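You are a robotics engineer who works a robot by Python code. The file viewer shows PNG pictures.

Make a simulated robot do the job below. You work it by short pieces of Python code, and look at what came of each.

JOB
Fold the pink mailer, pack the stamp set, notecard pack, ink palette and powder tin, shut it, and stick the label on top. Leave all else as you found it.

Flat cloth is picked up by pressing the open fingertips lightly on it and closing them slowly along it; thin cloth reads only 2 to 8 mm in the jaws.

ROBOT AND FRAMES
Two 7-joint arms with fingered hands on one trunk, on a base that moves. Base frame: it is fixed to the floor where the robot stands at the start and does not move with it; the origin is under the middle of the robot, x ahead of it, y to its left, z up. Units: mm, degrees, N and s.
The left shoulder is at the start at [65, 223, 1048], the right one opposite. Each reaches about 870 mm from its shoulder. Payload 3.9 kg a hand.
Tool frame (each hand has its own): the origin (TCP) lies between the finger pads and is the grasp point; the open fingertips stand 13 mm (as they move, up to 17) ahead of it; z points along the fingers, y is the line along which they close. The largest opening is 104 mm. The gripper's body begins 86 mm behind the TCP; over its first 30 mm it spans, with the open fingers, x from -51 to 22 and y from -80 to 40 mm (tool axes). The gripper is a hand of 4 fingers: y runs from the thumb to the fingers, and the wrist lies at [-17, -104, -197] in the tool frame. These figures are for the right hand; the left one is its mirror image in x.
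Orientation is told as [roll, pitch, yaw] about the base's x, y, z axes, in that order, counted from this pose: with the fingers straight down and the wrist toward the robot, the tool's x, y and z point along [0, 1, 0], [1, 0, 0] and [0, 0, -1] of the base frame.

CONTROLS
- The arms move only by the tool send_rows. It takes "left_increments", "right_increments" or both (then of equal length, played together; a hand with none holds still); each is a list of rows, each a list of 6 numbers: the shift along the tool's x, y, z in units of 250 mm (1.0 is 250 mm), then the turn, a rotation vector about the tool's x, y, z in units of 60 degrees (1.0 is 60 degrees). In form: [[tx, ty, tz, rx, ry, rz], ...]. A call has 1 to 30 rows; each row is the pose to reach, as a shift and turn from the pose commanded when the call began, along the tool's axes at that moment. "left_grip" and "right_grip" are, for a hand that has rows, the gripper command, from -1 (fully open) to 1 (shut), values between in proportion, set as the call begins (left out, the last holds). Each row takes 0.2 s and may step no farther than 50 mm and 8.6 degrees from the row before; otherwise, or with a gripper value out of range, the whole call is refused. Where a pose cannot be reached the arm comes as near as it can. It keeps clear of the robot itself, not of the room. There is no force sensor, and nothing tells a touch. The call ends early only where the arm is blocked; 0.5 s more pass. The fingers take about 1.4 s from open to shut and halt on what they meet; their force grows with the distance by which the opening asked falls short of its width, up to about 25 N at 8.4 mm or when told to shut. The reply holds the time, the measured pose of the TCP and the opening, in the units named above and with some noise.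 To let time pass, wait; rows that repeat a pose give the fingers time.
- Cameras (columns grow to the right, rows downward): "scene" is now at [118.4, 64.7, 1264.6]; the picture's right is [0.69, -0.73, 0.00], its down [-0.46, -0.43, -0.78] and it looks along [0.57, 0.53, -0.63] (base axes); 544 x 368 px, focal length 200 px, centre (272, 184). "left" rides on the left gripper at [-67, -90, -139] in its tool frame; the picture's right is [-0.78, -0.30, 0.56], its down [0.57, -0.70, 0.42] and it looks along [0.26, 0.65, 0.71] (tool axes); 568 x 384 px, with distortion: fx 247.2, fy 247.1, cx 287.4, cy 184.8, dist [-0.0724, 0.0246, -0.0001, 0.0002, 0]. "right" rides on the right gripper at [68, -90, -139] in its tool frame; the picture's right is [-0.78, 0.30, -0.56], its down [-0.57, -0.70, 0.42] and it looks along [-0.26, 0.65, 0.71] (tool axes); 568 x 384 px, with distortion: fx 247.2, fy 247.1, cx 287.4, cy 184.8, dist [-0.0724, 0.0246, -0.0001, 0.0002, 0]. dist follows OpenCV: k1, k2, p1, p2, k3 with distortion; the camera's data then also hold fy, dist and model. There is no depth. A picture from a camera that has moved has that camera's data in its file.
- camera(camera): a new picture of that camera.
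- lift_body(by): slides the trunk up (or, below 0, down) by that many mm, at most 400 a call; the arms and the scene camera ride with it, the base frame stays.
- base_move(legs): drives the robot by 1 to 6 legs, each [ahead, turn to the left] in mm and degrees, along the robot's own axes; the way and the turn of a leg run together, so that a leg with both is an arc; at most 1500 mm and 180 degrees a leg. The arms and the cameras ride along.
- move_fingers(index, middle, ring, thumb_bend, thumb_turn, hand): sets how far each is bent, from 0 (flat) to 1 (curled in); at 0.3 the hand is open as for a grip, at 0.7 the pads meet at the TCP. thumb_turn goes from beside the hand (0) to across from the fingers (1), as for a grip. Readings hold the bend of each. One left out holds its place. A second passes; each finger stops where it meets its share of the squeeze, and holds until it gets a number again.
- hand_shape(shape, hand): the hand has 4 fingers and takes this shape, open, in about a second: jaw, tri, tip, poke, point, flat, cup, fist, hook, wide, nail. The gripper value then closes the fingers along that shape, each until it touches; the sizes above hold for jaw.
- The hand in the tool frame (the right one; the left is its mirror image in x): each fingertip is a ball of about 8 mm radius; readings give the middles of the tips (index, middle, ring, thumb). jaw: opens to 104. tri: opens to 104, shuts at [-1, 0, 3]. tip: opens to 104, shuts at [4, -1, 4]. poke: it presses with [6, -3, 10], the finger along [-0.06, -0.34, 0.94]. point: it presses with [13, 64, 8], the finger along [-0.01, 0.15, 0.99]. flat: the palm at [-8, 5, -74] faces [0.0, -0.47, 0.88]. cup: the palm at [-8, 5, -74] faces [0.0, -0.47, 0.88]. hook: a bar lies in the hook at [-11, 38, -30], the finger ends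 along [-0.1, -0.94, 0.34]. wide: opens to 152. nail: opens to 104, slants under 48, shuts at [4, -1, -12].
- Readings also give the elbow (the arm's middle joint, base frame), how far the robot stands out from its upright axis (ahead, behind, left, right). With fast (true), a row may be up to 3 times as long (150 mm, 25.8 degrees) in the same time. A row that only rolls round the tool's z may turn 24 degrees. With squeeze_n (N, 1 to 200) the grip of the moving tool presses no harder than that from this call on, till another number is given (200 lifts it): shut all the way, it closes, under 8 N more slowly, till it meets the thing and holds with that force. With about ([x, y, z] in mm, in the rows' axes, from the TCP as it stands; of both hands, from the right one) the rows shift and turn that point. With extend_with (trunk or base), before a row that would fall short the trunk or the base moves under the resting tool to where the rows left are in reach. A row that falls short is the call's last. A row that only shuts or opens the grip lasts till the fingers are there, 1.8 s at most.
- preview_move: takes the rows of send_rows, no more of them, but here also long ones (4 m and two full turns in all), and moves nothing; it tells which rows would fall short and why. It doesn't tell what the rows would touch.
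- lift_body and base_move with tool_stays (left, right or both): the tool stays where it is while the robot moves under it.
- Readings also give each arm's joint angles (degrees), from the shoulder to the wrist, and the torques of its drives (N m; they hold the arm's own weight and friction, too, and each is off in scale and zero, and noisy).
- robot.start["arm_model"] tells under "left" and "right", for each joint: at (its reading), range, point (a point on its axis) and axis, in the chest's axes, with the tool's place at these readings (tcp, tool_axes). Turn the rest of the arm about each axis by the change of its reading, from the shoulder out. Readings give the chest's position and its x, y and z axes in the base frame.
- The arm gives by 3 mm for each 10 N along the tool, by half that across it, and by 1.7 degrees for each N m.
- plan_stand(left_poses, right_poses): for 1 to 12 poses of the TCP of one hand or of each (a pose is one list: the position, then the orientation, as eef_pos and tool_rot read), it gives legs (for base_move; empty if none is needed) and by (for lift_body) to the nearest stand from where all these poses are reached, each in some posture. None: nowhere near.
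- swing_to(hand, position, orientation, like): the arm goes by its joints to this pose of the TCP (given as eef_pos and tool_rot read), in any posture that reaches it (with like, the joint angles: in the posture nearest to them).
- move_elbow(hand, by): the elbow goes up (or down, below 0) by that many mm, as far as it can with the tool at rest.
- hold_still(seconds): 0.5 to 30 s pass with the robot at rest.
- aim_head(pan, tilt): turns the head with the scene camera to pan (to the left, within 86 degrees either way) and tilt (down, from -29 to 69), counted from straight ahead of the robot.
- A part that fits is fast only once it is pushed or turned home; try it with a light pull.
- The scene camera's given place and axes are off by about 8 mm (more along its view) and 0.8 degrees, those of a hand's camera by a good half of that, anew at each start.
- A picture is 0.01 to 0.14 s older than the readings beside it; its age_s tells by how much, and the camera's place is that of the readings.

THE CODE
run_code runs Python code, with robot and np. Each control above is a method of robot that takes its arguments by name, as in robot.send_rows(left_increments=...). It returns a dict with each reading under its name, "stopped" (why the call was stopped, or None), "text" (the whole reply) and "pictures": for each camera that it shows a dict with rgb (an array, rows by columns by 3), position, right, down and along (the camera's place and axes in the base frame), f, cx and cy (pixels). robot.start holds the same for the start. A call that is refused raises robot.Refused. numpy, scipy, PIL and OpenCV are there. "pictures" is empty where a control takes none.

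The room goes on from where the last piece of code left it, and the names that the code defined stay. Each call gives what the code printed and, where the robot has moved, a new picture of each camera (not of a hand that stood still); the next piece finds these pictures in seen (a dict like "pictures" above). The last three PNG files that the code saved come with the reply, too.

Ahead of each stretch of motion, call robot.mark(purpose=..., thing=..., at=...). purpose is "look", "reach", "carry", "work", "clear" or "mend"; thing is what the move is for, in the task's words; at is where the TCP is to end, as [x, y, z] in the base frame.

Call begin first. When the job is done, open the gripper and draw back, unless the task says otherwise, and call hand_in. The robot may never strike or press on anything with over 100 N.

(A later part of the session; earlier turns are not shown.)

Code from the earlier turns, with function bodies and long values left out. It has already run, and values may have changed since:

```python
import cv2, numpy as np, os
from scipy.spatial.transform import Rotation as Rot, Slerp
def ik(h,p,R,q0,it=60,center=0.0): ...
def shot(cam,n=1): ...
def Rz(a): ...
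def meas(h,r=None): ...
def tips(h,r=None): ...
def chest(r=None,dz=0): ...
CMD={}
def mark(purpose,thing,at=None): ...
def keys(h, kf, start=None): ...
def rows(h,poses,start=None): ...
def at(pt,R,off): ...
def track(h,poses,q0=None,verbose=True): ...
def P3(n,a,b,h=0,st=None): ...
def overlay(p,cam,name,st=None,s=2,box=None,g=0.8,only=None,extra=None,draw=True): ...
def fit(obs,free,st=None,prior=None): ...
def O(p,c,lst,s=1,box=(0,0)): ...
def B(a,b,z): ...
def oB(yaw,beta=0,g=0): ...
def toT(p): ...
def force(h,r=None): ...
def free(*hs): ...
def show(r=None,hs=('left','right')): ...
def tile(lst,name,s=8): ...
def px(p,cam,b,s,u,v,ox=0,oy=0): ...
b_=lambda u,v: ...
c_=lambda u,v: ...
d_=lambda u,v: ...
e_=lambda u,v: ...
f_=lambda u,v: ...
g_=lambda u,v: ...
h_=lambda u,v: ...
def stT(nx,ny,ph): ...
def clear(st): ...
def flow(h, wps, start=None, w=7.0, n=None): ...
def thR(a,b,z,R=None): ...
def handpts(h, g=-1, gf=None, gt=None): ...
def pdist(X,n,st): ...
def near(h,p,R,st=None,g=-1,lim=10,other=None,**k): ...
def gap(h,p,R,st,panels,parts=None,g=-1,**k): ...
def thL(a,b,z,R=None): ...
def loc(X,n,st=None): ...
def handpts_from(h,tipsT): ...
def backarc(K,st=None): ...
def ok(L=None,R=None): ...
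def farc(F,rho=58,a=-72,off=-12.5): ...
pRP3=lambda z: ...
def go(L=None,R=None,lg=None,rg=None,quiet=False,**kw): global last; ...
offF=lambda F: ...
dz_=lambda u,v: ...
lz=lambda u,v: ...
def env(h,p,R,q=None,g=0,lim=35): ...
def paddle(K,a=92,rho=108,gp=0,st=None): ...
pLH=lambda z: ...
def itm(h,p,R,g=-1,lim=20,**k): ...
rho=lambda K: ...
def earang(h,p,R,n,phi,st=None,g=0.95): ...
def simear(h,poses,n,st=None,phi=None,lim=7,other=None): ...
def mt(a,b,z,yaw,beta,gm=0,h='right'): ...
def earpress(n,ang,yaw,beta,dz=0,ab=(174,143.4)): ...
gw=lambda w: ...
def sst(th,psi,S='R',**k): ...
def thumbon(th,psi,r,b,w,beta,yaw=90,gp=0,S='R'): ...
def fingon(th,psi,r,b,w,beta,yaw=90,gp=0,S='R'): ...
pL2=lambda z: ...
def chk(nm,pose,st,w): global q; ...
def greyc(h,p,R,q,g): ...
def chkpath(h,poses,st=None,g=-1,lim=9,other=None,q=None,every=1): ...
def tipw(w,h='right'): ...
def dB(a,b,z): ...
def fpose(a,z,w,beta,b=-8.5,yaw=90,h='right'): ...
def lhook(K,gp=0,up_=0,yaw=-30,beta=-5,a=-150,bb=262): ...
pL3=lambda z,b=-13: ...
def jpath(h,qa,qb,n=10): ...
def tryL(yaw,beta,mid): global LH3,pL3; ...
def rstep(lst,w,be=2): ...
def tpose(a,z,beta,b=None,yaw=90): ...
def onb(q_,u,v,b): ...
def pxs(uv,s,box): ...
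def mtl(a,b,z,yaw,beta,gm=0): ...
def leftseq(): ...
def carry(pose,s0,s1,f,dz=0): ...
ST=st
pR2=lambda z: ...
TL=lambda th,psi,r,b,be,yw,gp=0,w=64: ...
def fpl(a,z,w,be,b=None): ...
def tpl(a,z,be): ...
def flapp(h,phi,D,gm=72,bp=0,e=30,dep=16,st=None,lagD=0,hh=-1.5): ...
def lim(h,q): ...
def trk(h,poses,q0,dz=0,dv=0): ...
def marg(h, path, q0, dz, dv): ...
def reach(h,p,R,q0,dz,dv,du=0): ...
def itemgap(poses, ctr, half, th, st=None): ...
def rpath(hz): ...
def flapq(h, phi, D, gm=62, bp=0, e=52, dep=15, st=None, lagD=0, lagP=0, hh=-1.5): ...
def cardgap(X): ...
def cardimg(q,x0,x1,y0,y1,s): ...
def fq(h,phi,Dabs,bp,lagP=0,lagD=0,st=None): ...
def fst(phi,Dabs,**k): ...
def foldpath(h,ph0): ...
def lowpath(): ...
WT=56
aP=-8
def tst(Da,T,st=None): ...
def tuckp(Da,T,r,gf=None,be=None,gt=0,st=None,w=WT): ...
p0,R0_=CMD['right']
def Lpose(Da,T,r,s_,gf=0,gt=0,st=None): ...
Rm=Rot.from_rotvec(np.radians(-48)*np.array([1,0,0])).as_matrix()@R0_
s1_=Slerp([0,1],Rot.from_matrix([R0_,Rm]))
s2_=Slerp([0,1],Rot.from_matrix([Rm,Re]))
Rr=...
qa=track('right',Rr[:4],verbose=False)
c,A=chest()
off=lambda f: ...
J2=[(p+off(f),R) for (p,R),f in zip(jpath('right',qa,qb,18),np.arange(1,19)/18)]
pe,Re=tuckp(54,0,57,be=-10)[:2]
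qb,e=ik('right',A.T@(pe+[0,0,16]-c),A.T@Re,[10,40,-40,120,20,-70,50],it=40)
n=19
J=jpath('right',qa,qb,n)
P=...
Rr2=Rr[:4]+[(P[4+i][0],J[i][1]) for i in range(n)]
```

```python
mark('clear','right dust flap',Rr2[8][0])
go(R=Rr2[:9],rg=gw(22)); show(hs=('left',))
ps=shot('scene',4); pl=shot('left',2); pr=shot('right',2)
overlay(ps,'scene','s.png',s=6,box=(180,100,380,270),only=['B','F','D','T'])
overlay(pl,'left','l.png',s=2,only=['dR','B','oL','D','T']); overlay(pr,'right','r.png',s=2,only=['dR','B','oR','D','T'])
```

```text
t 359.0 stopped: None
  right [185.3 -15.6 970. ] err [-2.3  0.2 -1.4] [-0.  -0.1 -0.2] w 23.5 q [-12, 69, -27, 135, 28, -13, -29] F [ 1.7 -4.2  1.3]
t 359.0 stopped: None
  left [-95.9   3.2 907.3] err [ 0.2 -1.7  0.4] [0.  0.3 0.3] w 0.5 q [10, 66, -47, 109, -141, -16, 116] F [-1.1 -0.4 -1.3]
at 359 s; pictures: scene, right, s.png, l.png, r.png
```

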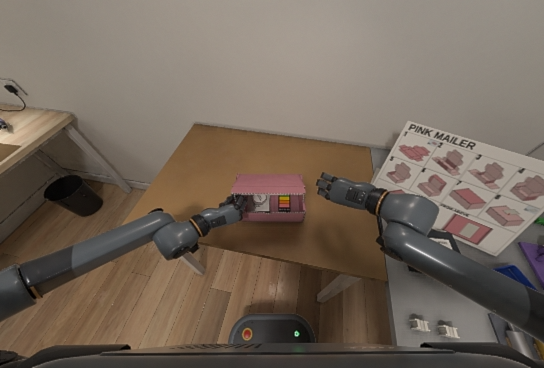

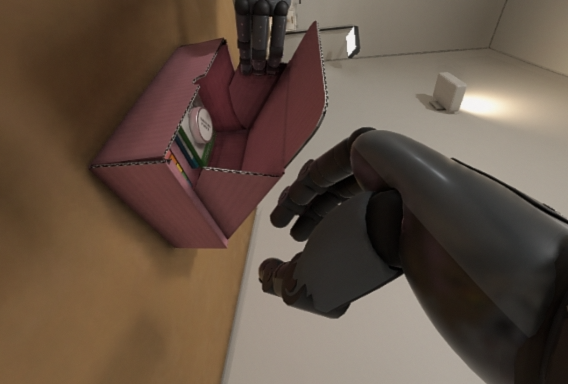

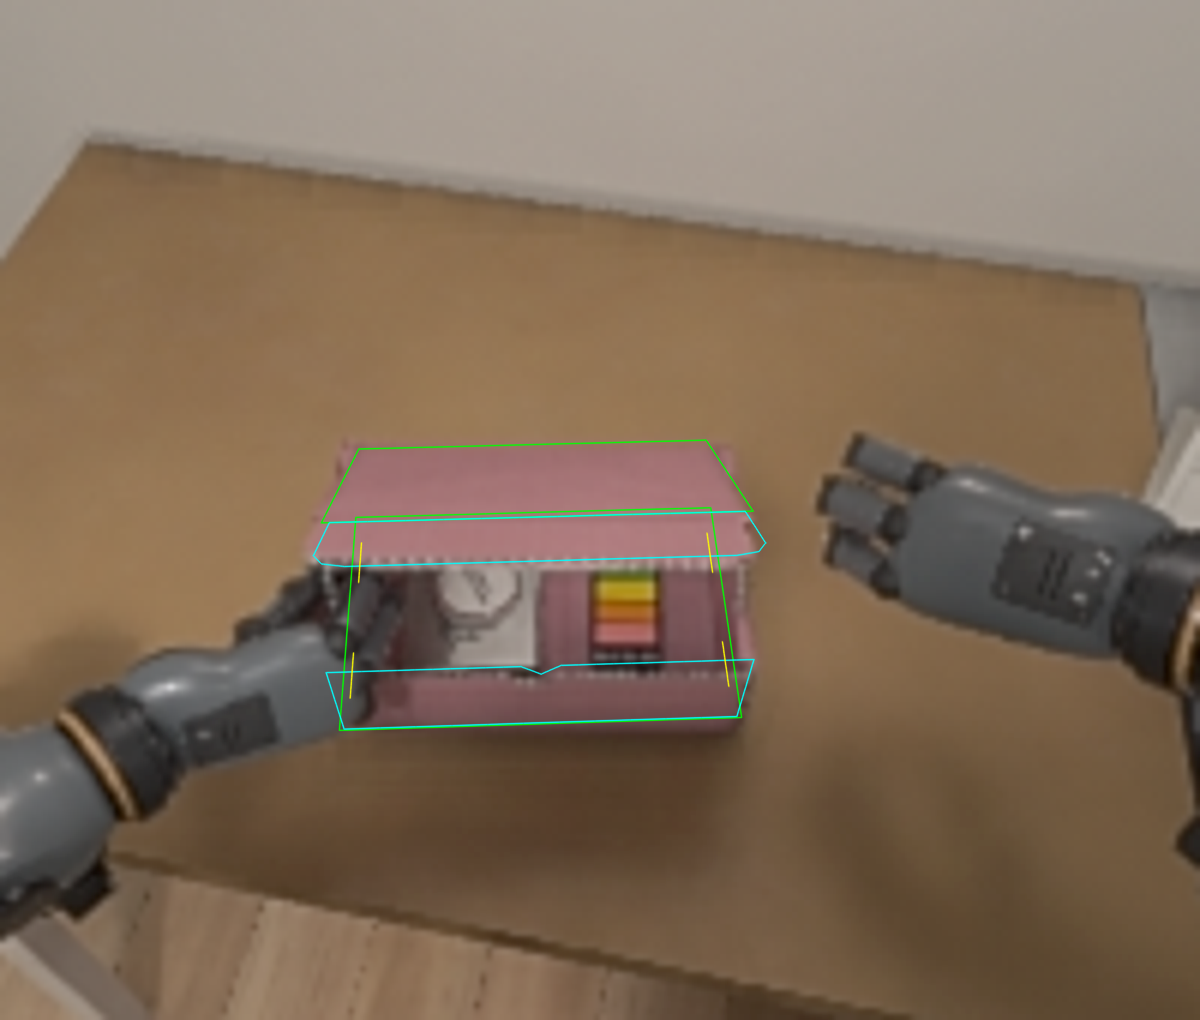

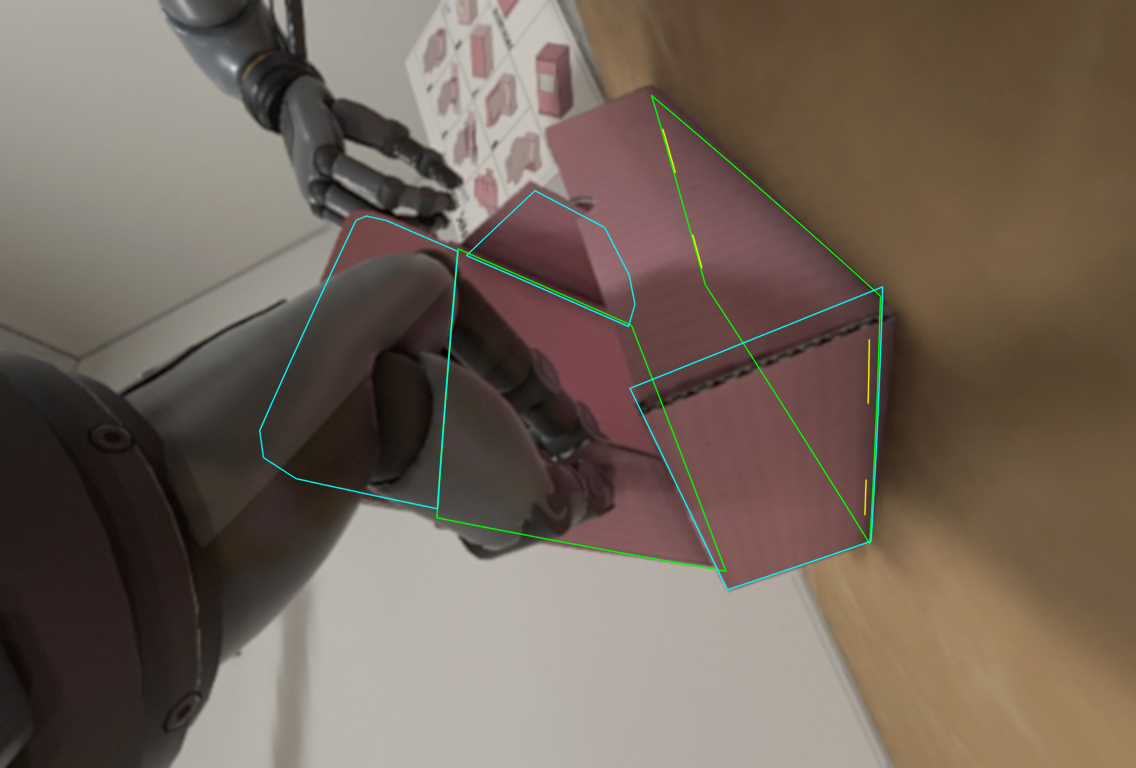

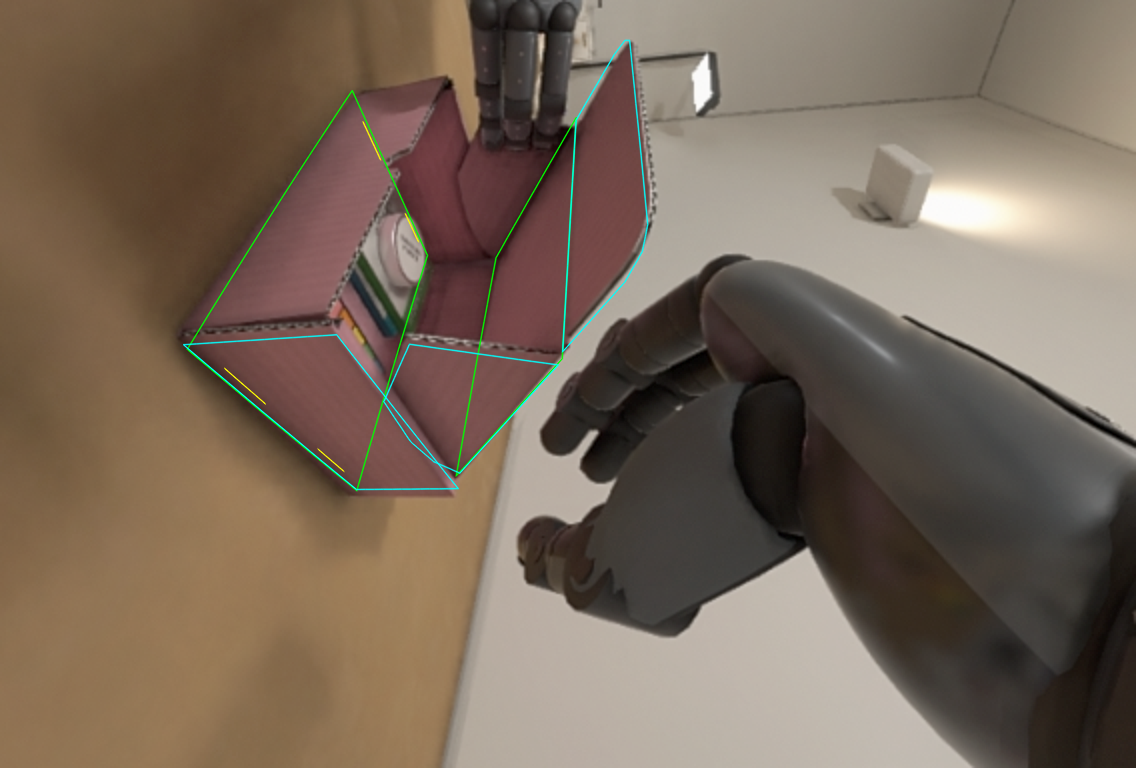

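```python
ob=O(pr,'right',[('dR',(174,278),(409,335)),('dR',(109.5,299),(556,356)),('T',(-94,372,-1.5),(630,39)),('oR',(194,80.5,-3),(453,496)),('F',(117.5,-151.3,-1.5),(332,325)),('F',(-117.5,-151.3,-1.5),(444,79)),('F',(0,-141.7,-1.5),(389,163))],2,(0,0))
ob+=O(pl,'left',[('dR',(174,278),(531,183)),('oL',(-194,80.5,-3),(729,590)),('F',(117.5,-151.3,-3),(547,130)),('F',(-117.5,-151.3,-3),(641,411))],2,(0,0))
ob+=O(ps,'scene',[('T',(89,373.5),(738,563)),('T',(-89,373.5),(330,566))],6,(180,100))
s1=fit(ob,['u','v','yaw','D','T','dR','F'],prior={'T':(0,3),'F':(88,3)})
ST.update({k:s1[k] for k in('u','v','yaw','D','T','dR','F')}); Dab=ST['K']+ST['D']-90; print(Dab)
pe2,Re2=tuckp(Dab,ST['T'],57,be=-10)[:2]; print((pe2-pe).round(1))
rest=Rr2[9:]; n=len(rest); dR_=Rot.from_matrix(Re2@Re.T).as_rotvec()
rest=[(p+(pe2-pe)*(i+1)/n,Rot.from_rotvec(dR_*(i+1)/n).as_matrix()@R) for i,(p,R) in enumerate(rest)]
if ok(R=rest):
    mark('reach','tuck flap of the mailer',pe2)
    go(R=rest,rg=gw(WT)); print(loc(tips('right')[3],'T'))
    ps=shot('scene',4); pl=shot('left',2); pr=shot('right',2)
    overlay(pl,'left','l.png',s=2,only=['dR','B','oL','D','T']); overlay(pr,'right','r.png',s=2,only=['F','B','oL','D','T'])
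```

```text
{'u': (8.9, 0.7), 'v': (45.2, 0.9), 'yaw': (-1.4, 0.3), 'D': (55.2, 0.3), 'T': (1.4, 1.4), 'dR': (88.4, 1.2), 'F': (90.3, 1.1)} res [-1.4, -0.2, 0.8, -0.6, -0.5, 1.4, 0.2, -1.5, -0.5, -2.5, 1.2, 1.6, -0.7, 3.4, -0.5, 0.4, -0.6, 0.8, 0.2, 2.6, -0.1, -5.9, -1.6, 0.3, 0.9, -0.5, 0.5, 0.8]
53.696782505647974
[-2.1 -1.3 -0.1]
steps {'right': (np.float64(23.5), np.float64(6.6))} 15
every row is in reach
right fingertips at the last pose, as now bent (base frame): [[710.0, 449.0, 1020.0], [727.0, 458.0, 1018.0], [745.0, 465.0, 1021.0], [732.0, 418.0, 1014.0]]
t 362.3 stopped: None
  right [  -0.6   -4.7 1019.6] err [-0.6  0.  -0.8] [0.3 0.2 0.2] w 54.5 q [25, 14, -52, 121, -12, -98, 58] F [-0.4 -0.4 -0.7]
[ -8.  367.2 -14.4]
at 362 s; pictures: scene, right, l.png, r.png
```

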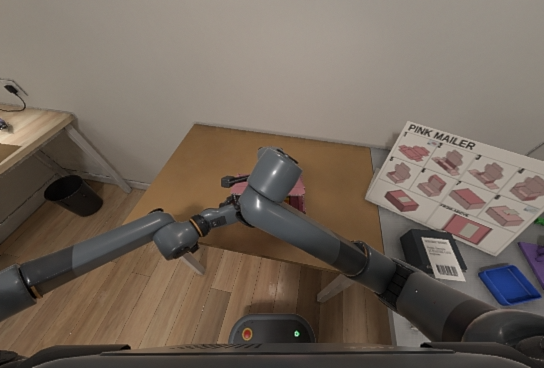

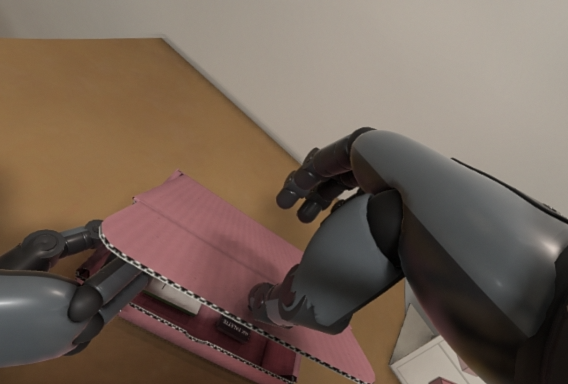

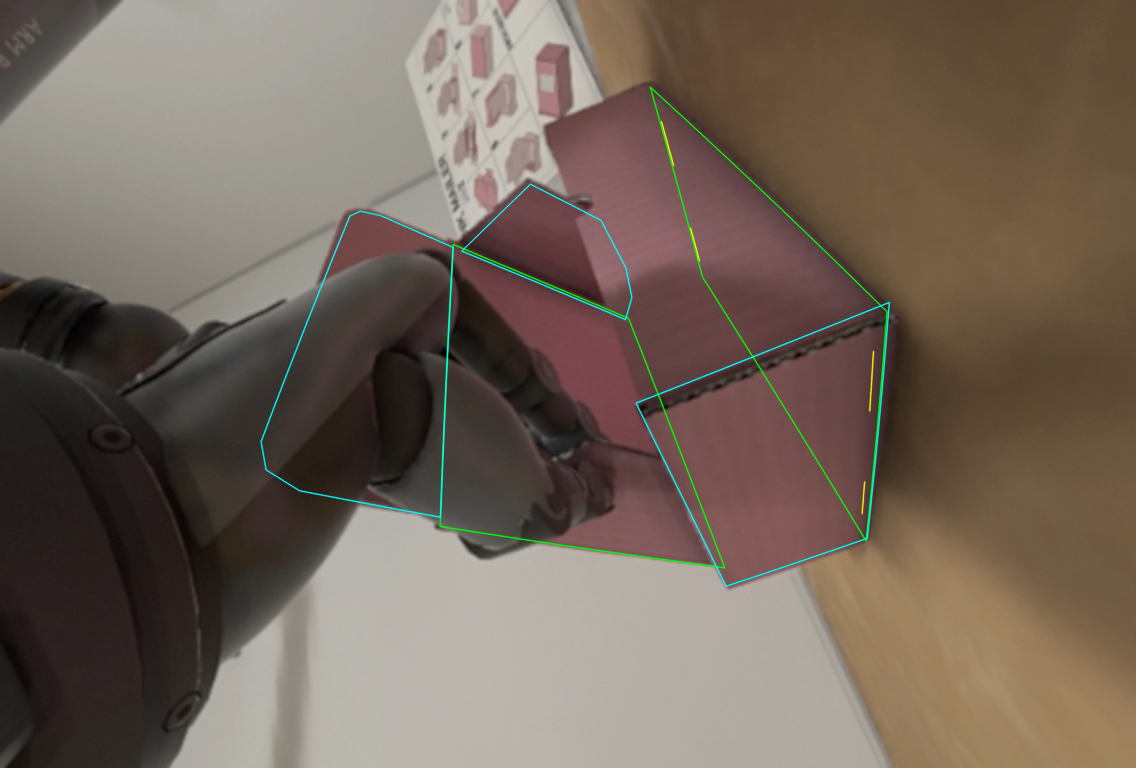

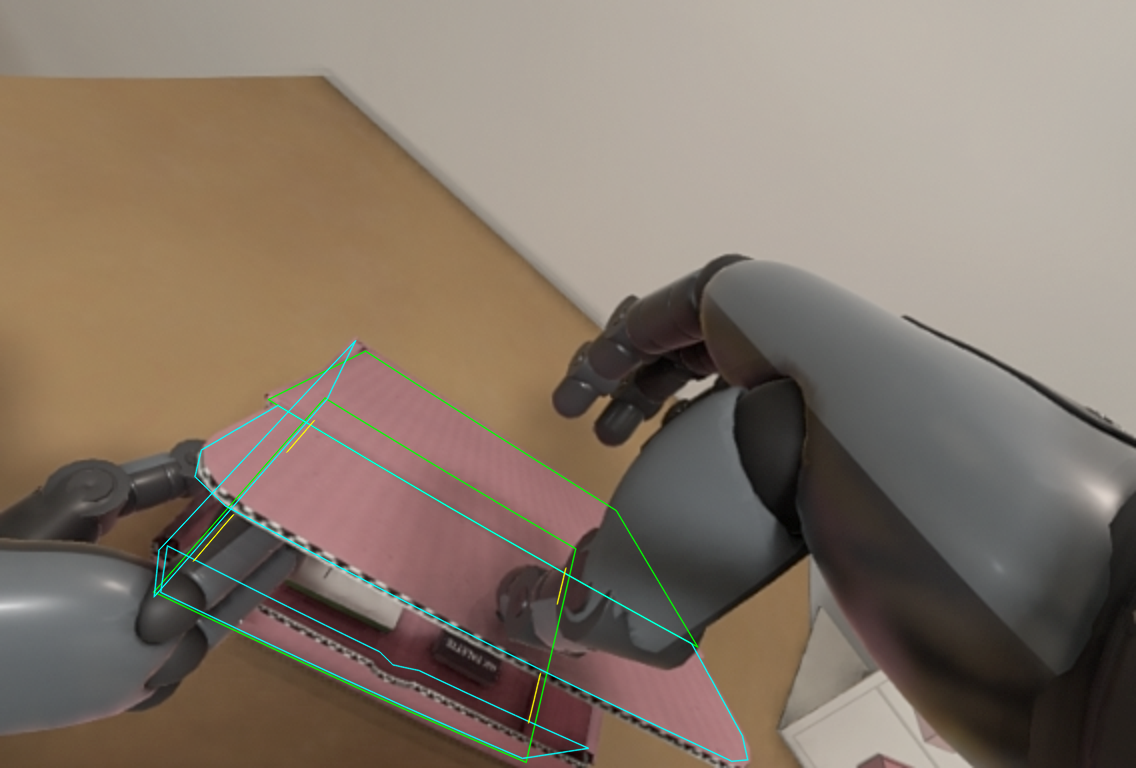

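```python
Rr=[tuckp(Dab,T,57-T*0.13,be=-10)[:2] for T in (2,10,18,26)]
print(near('left',*meas('left'),st=tst(Dab,26),g=.95,lim=8))
mark('work','fold the tuck flap of the mailer',Rr[-1][0])
go(R=Rr); show(hs=('left',)); st=tst(Dab,25); print(loc(tips('right')[3],'T',st))
pl=shot('left',2); pr=shot('right',2)
overlay(pl,'left','l.png',st=st,s=2,only=['dR','B','oL','D','T']); overlay(pr,'right','r.png',st=st,s=2,only=['F','B','oL','D','T'])
```

```text
palm/T+:1 rng/T+:8 rngP/T+:0 idx/dL+:6 mid/dL+:5 rng/dL+:3 th/dL-:-6 thP/dL-:5
t 363.9 stopped: None
  right [ -0.8 -14.6 994. ] err [-0.6 -0.5  1.2] [-0.3  0.1 -0.3] w 55.9 q [22, 16, -54, 121, -14, -96, 61] F [-0.9  0.2 -6.8]
t 363.9 stopped: None
  left [-97.9   3.3 905.4] err [-1.9 -1.6 -1.5] [0.2 0.2 0. ] w 0.5 q [10, 65, -48, 108, -142, -17, 116] F [-1.8 -0.9  7.1]
[-10.1 360.8 -10.2]
at 364 s; pictures: scene, right, l.png, r.png
```

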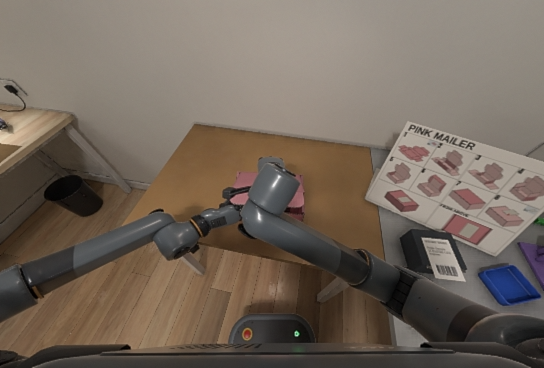

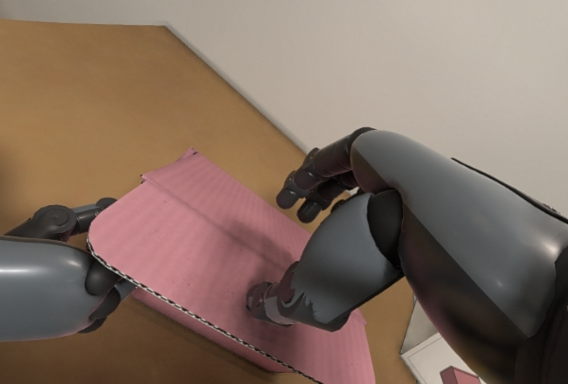

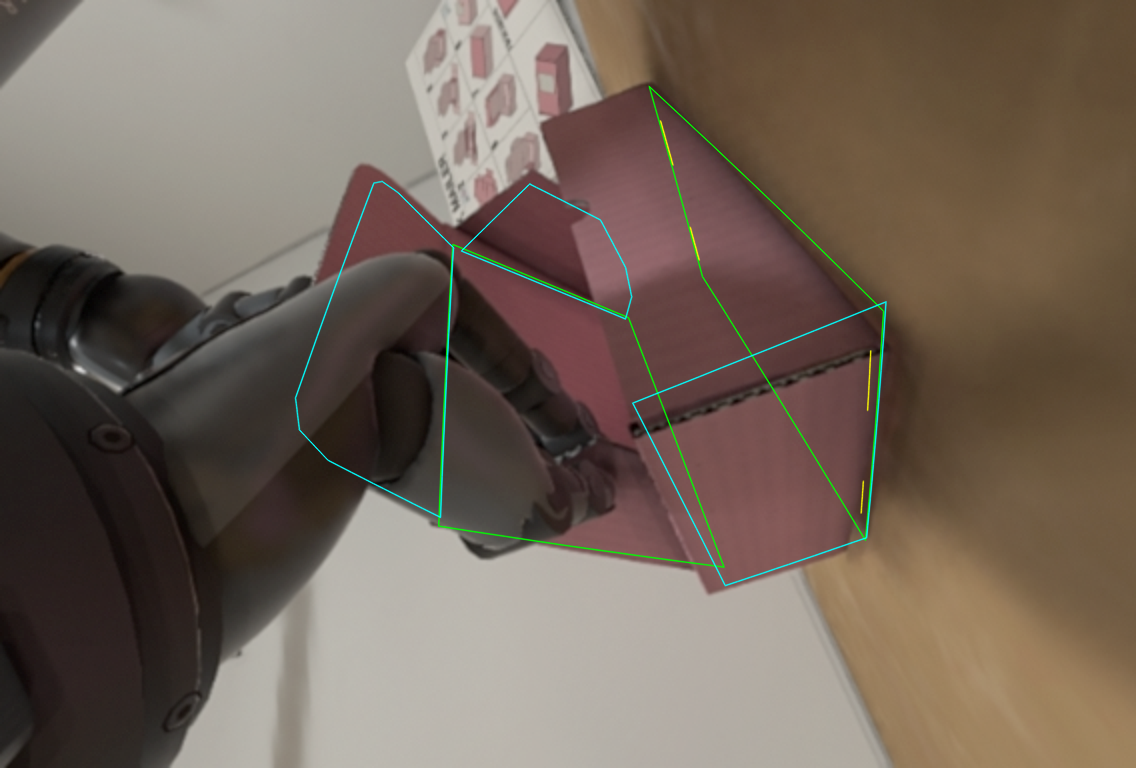

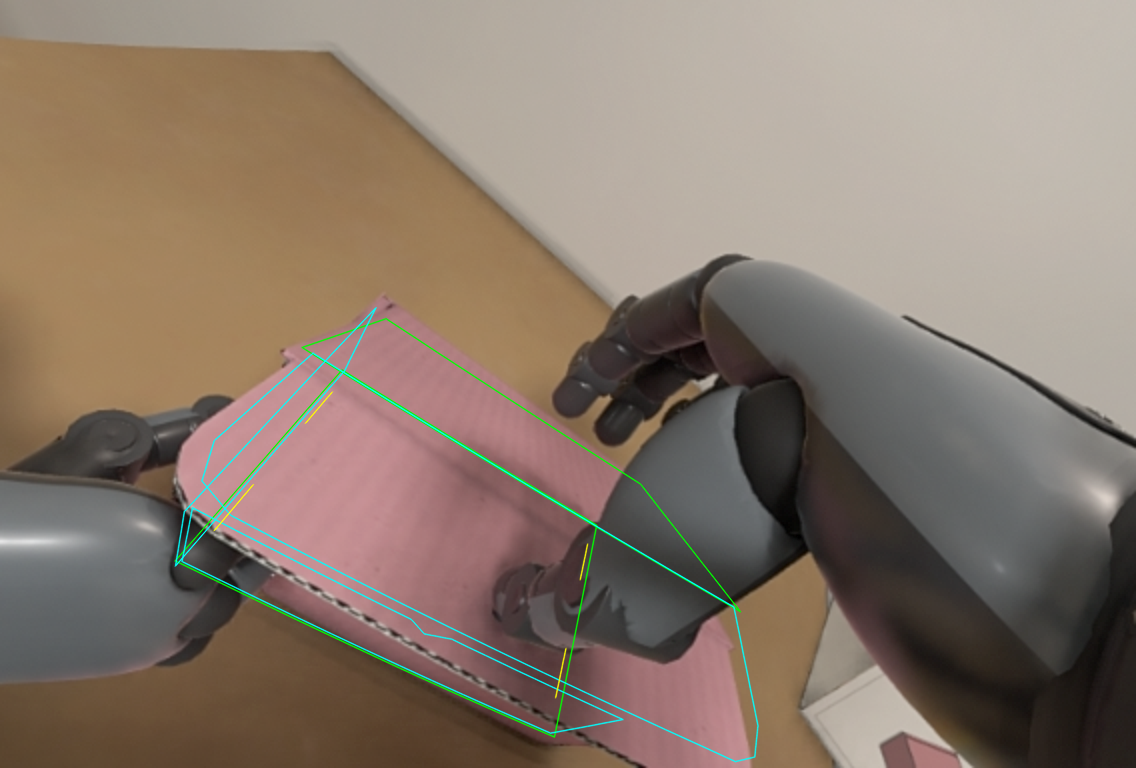

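```python
ob=O(pl,'left',[('dR',(174,278),(529,170)),('oL',(-194,80.5,-3),(709,594)),('F',(117.5,-151.3,-3),(541,126)),('F',(-117.5,-151.3,-3),(630,429)),('T',(96,371,-1.5),(361,165)),('D',(109.5,306),(452,226)),('D',(-109.5,306,-1.5),(431,522))],2,(0,0))
ob+=O(pr,'right',[('D',(-109.5,306,-3),(280,351)),('K',(-117.5,151.5,-3),(385,295)),('T',(-97,370,-1.5),(175,490)),('D',(109.5,306,-3),(733,648))],2,(0,0))
s1=fit(ob,['u','v','z','yaw','ry','rx','D','T'],tst(58,14),prior={'rx':(0,1.5)})
print(loc(tips('right'),'T',s1).tolist(),loc(tips('left'),'dL',s1).tolist(),near('left',*meas('left'),st=s1,g=.95,lim=12))
print([P3('B',a,b,-3,s1)[2].round(1) for a,b in[(-120,-79),(120,-79),(120,79),(-120,79)]])
overlay(pl,'left','l.png',st=s1,s=2,only=['dR','B','oL','D','T','F']); overlay(pr,'right','r.png',st=s1,s=2,only=['F','B','oL','D','T'])
```

```text
{'u': (5.5, 0.7), 'v': (44.8, 0.9), 'z': (808.6, 0.6), 'yaw': (-3.9, 0.2), 'ry': (1.0, 0.2), 'rx': (2.0, 0.4), 'D': (58.9, 0.4), 'T': (14.0, 1.2)} res [2.6, -0.7, -0.9, 0.8, 0.1, 0.3, -0.6, -2.7, -0.3, -0.1, -2.1, -1.3, 0.4, 1.4, 2.6, 0.2, 0.6, 1.4, -0.8, -0.3, -1.6, -2.9, 1.4]
[[-17.0, 287.5, -43.8], [3.5, 285.8, -43.2], [26.3, 286.5, -47.2], [-5.7, 351.8, -12.5]] [[-161.6, 265.8, 9.2], [-144.4, 272.8, 7.9], [-127.2, 281.3, 5.8], [-156.3, 267.0, -5.3]] rng/D+:7 palm/T+:3 rng/T+:7 rngP/T+:3 idx/dL+:8 mid/dL+:6 rng/dL+:4 th/dL-:-8 thP/dL-:3 thP/sL-:11
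[np.float64(804.9), np.float64(800.7), np.float64(806.4), np.float64(810.5)]
at 364 s; pictures: l.png, r.png
```

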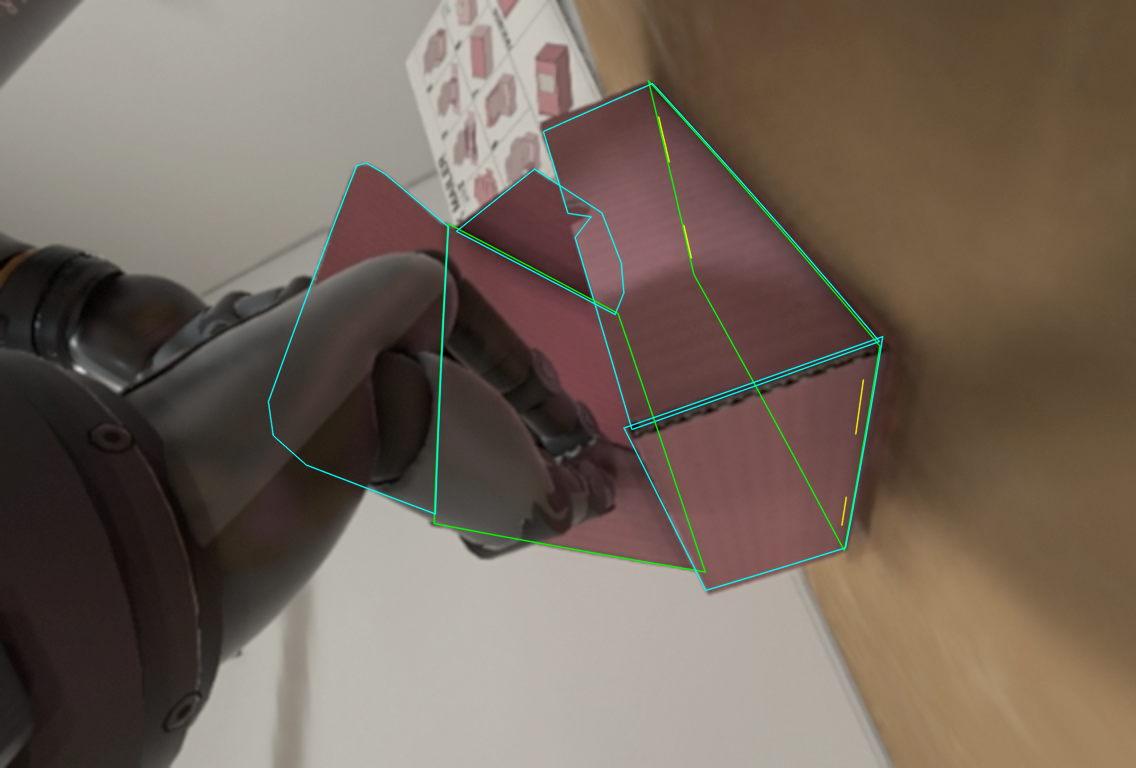

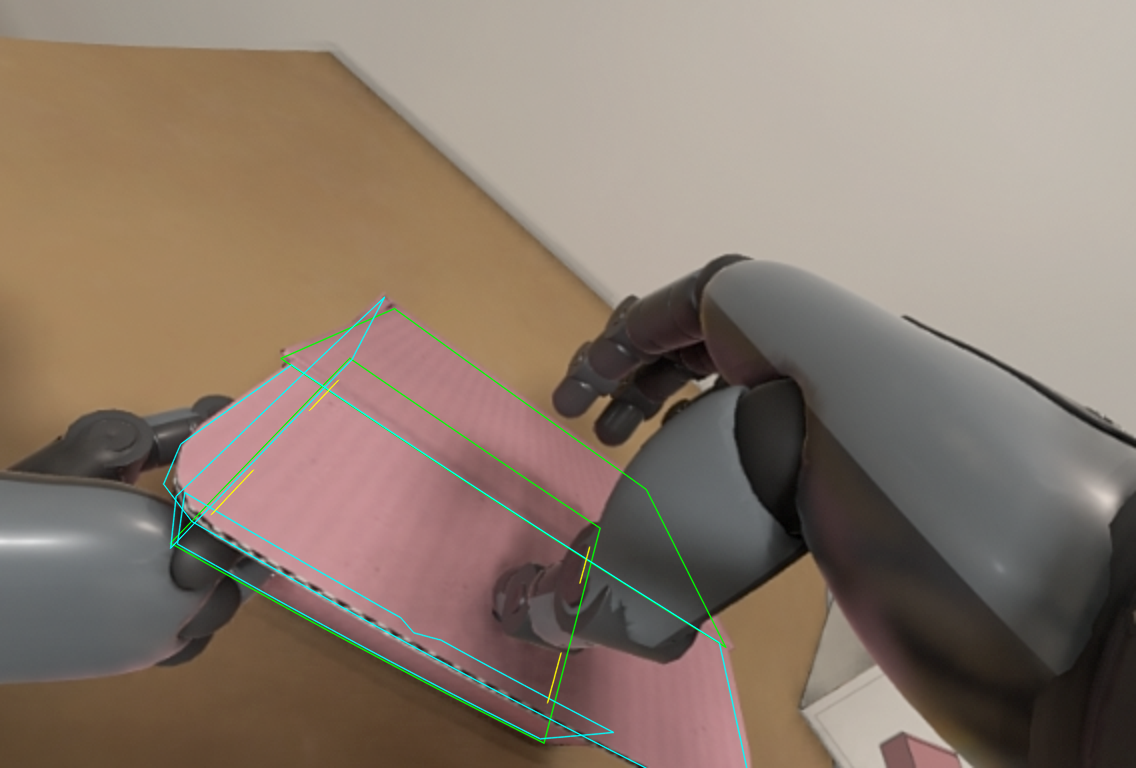

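```python
S2=dict(ST,u=7,v=45,yaw=-2.8,T=6); aP=6
def pinchT(Da,T,r,be,st=None,yw=0):
    s=tst(Da,T,st); R=oB(yw+s['yaw']-ST['yaw'],be,0); return at(P3('T',aP,306+r,-1.5,s),R,(0,-0.5,3)),R
p0,R0_=CMD['right']; pp,Rpp=pinchT(54,6,82,-62,S2); sl=Slerp([0,1],Rot.from_matrix([R0_,Rpp]))
print(loc(p0,'B'),loc(pp,'B'))
Rr=keys('right',[(2,p0+dB(0,3,22),R0_),(4,p0+dB(3,-14,40),sl(.2).as_matrix()),(7,pp+dB(-4,4,22),sl(.6).as_matrix()),(10,pp,Rpp)])
chkpath('right',Rr,st=[tst(54,t,S2) for t in (14,6,6,6,6,6,6,6,6,6)],g=[gw(w) for w in (56,50,44,44,44,44,44,44,44,44)],lim=14,other=(*meas('left'),.95))
# the later fold
fold=[pinchT(Da,T,r,be,S2) for Da,T,r,be in [(54,6,54,-64),(54,14,54,-70),(54.5,24,54,-76),(55,36,54,-82),(55,48,53,-87),(55,60,52,-90)]]
q=track('right',Rr,verbose=False); chkpath('right',fold,st=[tst(54.5,t,S2) for t in (6,14,24,36,48,60)],g=.95,lim=12,q=q)
r=robot.preview_move(right_increments=rows('right',Rr+fold)); print(r['text'][:400])
```

```text
[ -7.7 -59.4 189.8] [   1.2 -117.8  204.6]
0 [ -8 -57 201] [23, 15, -53, 122, -13, -97, 60] th/T-:1   
1 [ -8 -56 212] [24, 14, -53, 122, -13, -98, 59] th/T-:5   
2 [ -6 -62 223] [23, 16, -55, 125, -18, -97, 60] th/T-:12   
3 [ -5 -73 230] [21, 18, -59, 127, -25, -96, 62] th/T-:12   
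4 [ -4 -88 229] [19, 21, -64, 128, -35, -92, 66] th/T-:13   
5 [  -3 -105  228] [16, 23, -69, 128, -46, -90, 71]    
6 [  -3 -114  227] [15, 26, -73, 126, -56, -87, 76]    
7 [  -2 -116  222] [14, 28, -75, 123, -64, -85, 82]    
8 [   0 -117  215] [13, 29, -76, 118, -73, -83, 89]    
9 [   1 -118  205] [13, 30, -77, 113, -81, -84, 96]    
0 [  2 -94 191] [15, 30, -76, 107, -81, -82, 100] idx/T-:2 mid/T-:2 rng/T-:2 th/T+:-2 thP/T+:8   
1 [  2 -97 184] [15, 29, -77, 102, -88, -83, 106] idx/T-:2 mid/T-:2 rng/T-:2 th/T+:-2 thP/T+:8   
2 [   2 -101  173] [15, 28, -77, 96, -94, -86, 111] idx/T-:0 mid/T-:0 rng/T-:0 th/T+:-0 thP/T+:9   
3 [   2 -103  160] [16, 26, -78, 88, -100, -90, 117] idx/T-:-2 mid/T-:-2 rng/T-:-1 th/T+:1 thP/T+:9   
4 [   2 -101  148] [17, 24, -78, 81, -104, -93, 122] idx/T-:-2 mid/T-:-2 rng/T-:-1 th/T+:1 thP/T+:7   
5 [  2 -96 138] [17, 21, -77, 75, -106, -95, 125] idx/T-:-2 mid/T-:-2 rng/T-:-1 th/T+:0 thP/T+:5   
every row is in reach
right fingertips at the last pose, as now bent (base frame): [[740.0, 397.0, 975.0], [760.0, 405.0, 976.0], [782.0, 409.0, 976.0], [749.0, 399.0, 903.0]]
at 364 s; pictures: scene
```

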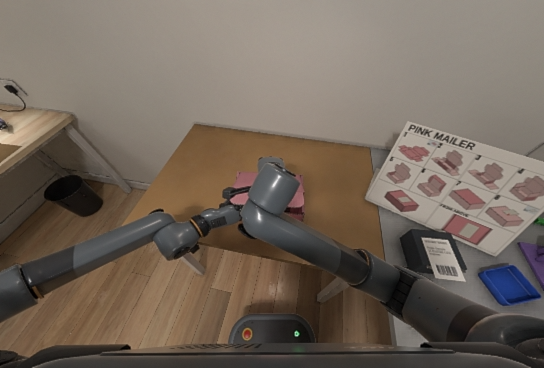

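```python
Rr=keys('right',[(2,p0+dB(0,3,25),R0_),(4,p0+dB(3,-15,44),sl(.2).as_matrix()),(7,pp+dB(-4,1,25),sl(.6).as_matrix()),(10,pp,Rpp)])
if ok(R=Rr):
    mark('mend','take the tuck flap of the mailer by its edge',pp)
    go(R=Rr,rg=gw(44)); show(hs=('left',))
    st=tst(54,6,S2)
    ps=shot('scene',4); pl=shot('left',3); pr=shot('right',3)
    overlay(ps,'scene','s.png',st=st,s=6,box=(180,100,380,270),only=['B','F','D','T'])
    overlay(pl,'left','l.png',st=st,s=2,only=['dR','B','oL','D','T','F']); overlay(pr,'right','r.png',st=st,s=2,only=['F','B','oL','D','T'])
```

```text
steps {'right': (np.float64(17.9), np.float64(6.9))} 10
every row is in reach
right fingertips at the last pose, as now bent (base frame): [[742.0, 391.0, 1035.0], [762.0, 400.0, 1036.0], [783.0, 405.0, 1038.0], [764.0, 363.0, 972.0]]
t 366.4 stopped: None
  right [   7.8  -74.2 1004.5] err [ 0.6 -1.6 -3.1] [ 0.1 -0.1 -0.2] w 43.3 q [19, 31, -82, 112, -77, -89, 97] F [-1.3  1.   0.4]
t 366.4 stopped: None
  left [-97.9   3.5 906.8] err [-1.8 -1.4 -0.1] [-0.1  0.1  0.1] w 0.5 q [10, 66, -48, 109, -141, -16, 116] F [-0.3 -0.9  0.4]
at 366 s; pictures: scene, right, s.png, l.png, r.png
```

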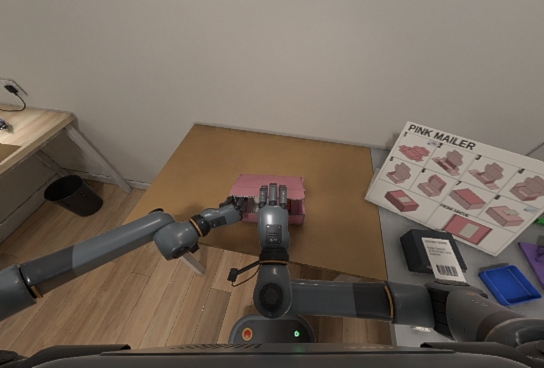

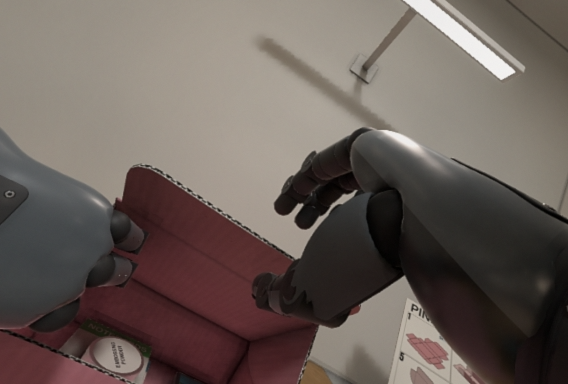

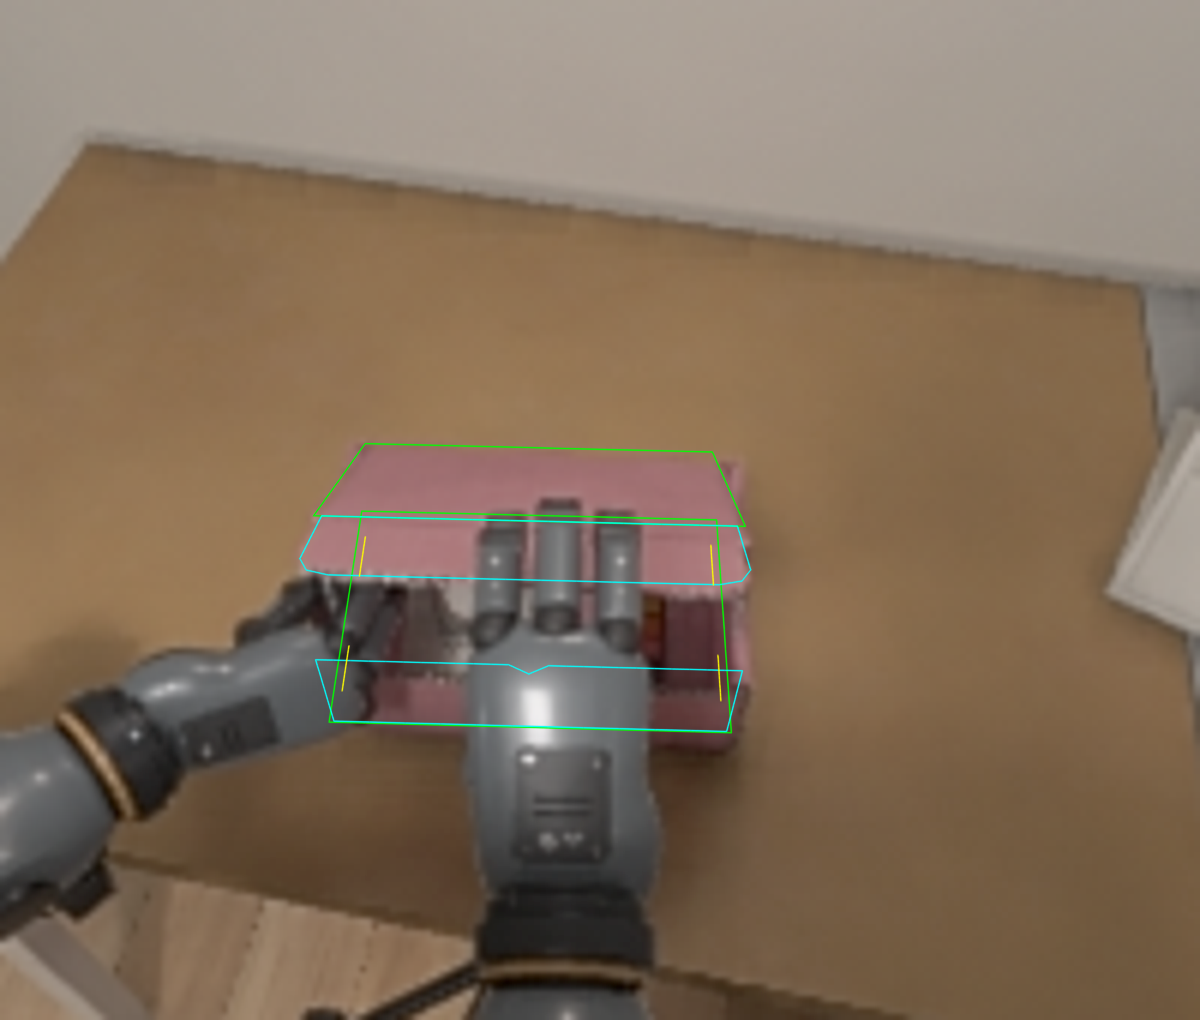

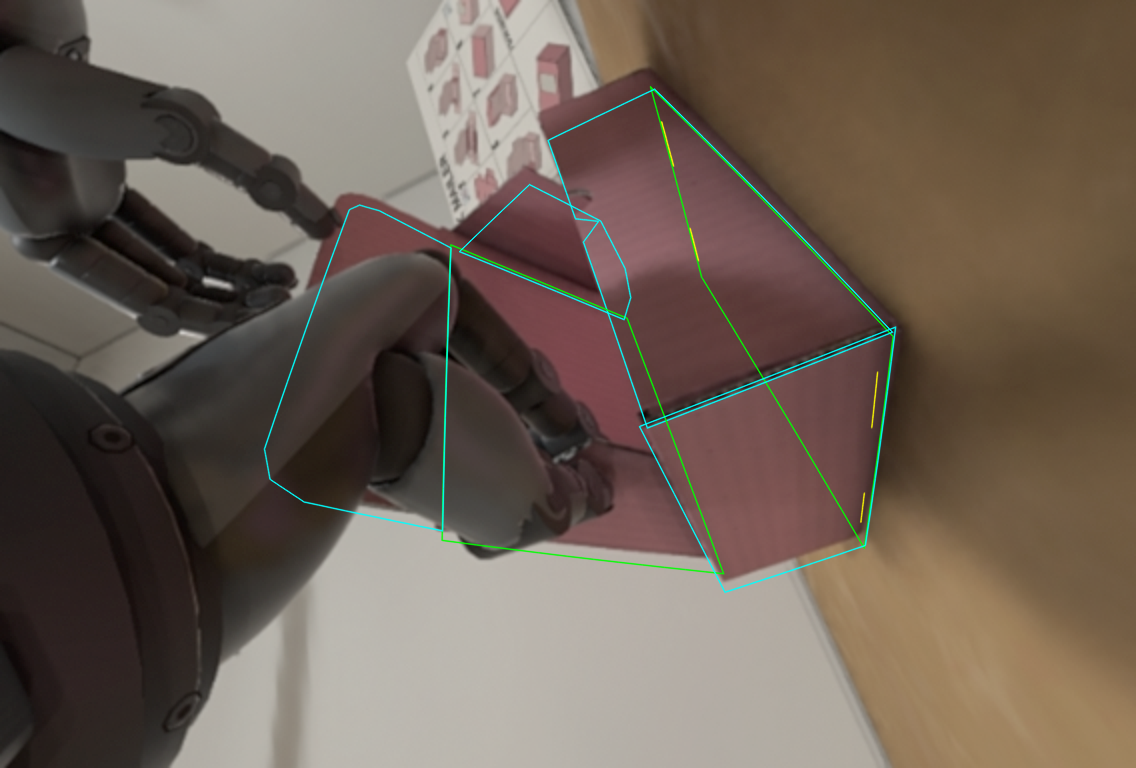

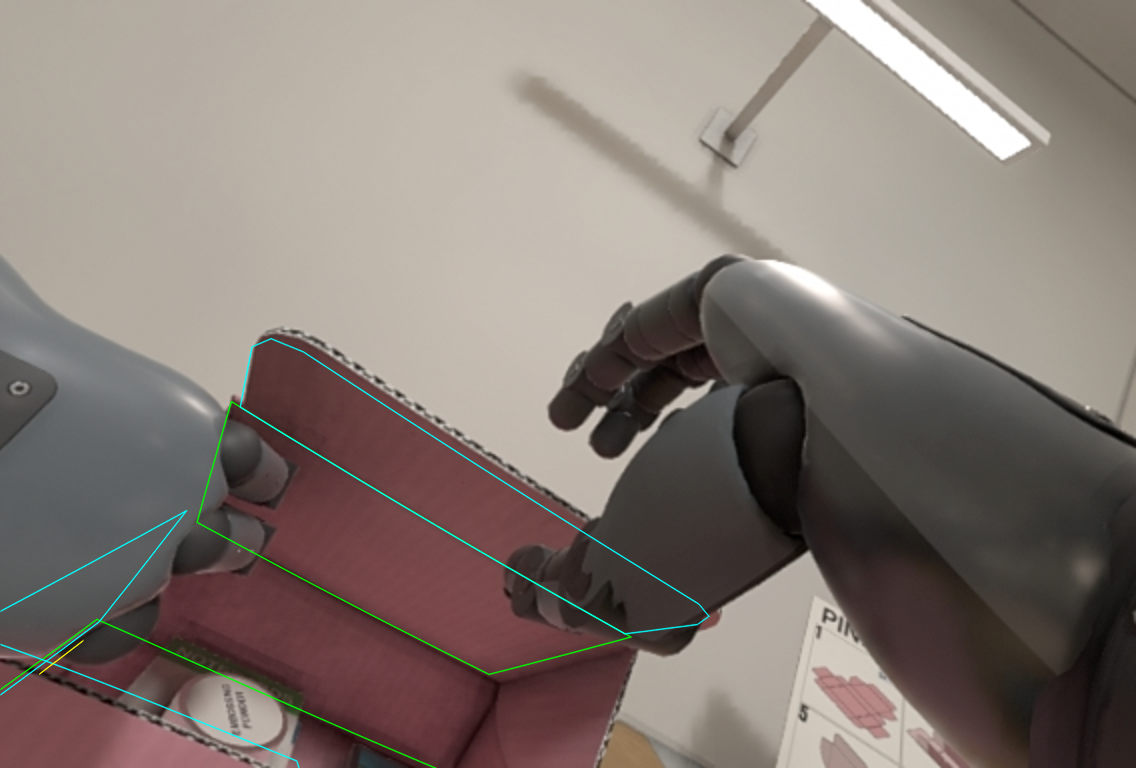

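```python
ob=O(pl,'left',[('dR',(174,278),(528,168)),('oL',(-194,80.5,-3),(720,582)),('F',(117.5,-151.3,-3),(539,115)),('F',(-117.5,-151.3,-3),(640,415)),('T',(96,371,-1.5),(345,193)),('D',(109.5,306),(450,230))],2,(0,0))
ob+=O(pr,'right',[('D',(-109.5,306,0),(232,400)),('T',(-96,371,-1.5),(266,331)),('D',(109.5,151.5,0),(497,681))],2,(0,0))
ob+=O(ps,'scene',[('oR',(194,80.5,-3),(744,462)),('F',(117.5,-151.3,-1.5),(745,688))],6,(180,100))
s1=fit(ob,['u','v','yaw','D','T','F','K'],tst(54,3,S2),prior={'F':(88,2),'K':(88.5,1.5)})
ST.update({k:s1[k] for k in('u','v','yaw','D','T','F','K')}); Dab=ST['K']+ST['D']-90; print(Dab, loc(meas('right')[0],'T'))
CMD['right']=(CMD['right'][0]+[0.3,-1,-2.5],CMD['right'][1])
pg,Rg=pinchT(Dab,ST['T'],53,-63)
Rr=flow('right',[(pg,Rg,11)])
chkpath('right',Rr,g=gw(44),lim=14,other=(*meas('left'),.95))
# left: to the back as a stop
pL0,RL0=CMD['left']
Rb=oB(-90,0,14); print(Rb.round(2)); 
N,Pn,Rd=handpts('left',.95)
def backp(bb,z=54): return B(-4,bb,803+z),Rb
for bb in (98,101,104): print(bb,near('left',*backp(bb),g=.95,lim=9))
print(reach('left',*backp(103),[30,45,-45,80,-90,60,115],0,0))
```

```text
{'u': (8.4, 0.8), 'v': (37.8, 1.7), 'yaw': (-5.1, 0.3), 'D': (56.8, 1.4), 'T': (7.2, 1.8), 'F': (88.2, 1.4), 'K': (87.6, 1.3)} res [-2.2, 1.0, 1.2, 2.3, -1.2, -0.1, 0.4, 0.5, -0.3, -0.2, -3.5, 0.8, -2.0, 1.5, 3.2, 4.7, -0.0, 1.6, -0.6, 0.3, -0.7, 1.3, 0.1, -0.6]
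54.365788632371505 [  9.3 385.3  -4.7]
0 [   8 -105  197] [19, 30, -81, 110, -77, -88, 98]    
1 [  7 -99 193] [18, 29, -80, 108, -78, -88, 99]    
2 [  6 -92 188] [18, 28, -79, 106, -78, -87, 99]    
[[ 0.09  1.    0.02]
 [ 0.97 -0.09  0.24]
 [ 0.24  0.   -0.97]]
98 idx/K-:-7 idxP/K+:2 th/K-:-3 thP/K-:-4 idx/D-:-6 idxP/D-:-2 th/D-:-2 thP/D-:-4 thM/D-:8
101 idx/K-:-4 idxP/K-:2 th/K-:0 thP/K-:-2 idx/D-:-4 idxP/D-:0 th/D-:1 thP/D-:-2
104 idx/K-:-1 idxP/K-:3 th/K-:3 thP/K-:1 idx/D-:-2 idxP/D-:2 th/D-:4 thP/D-:1
([53, 26, -54, 48, -84, 53, 92], 0)
at 366 s; pictures: none, as the robot has not moved
```

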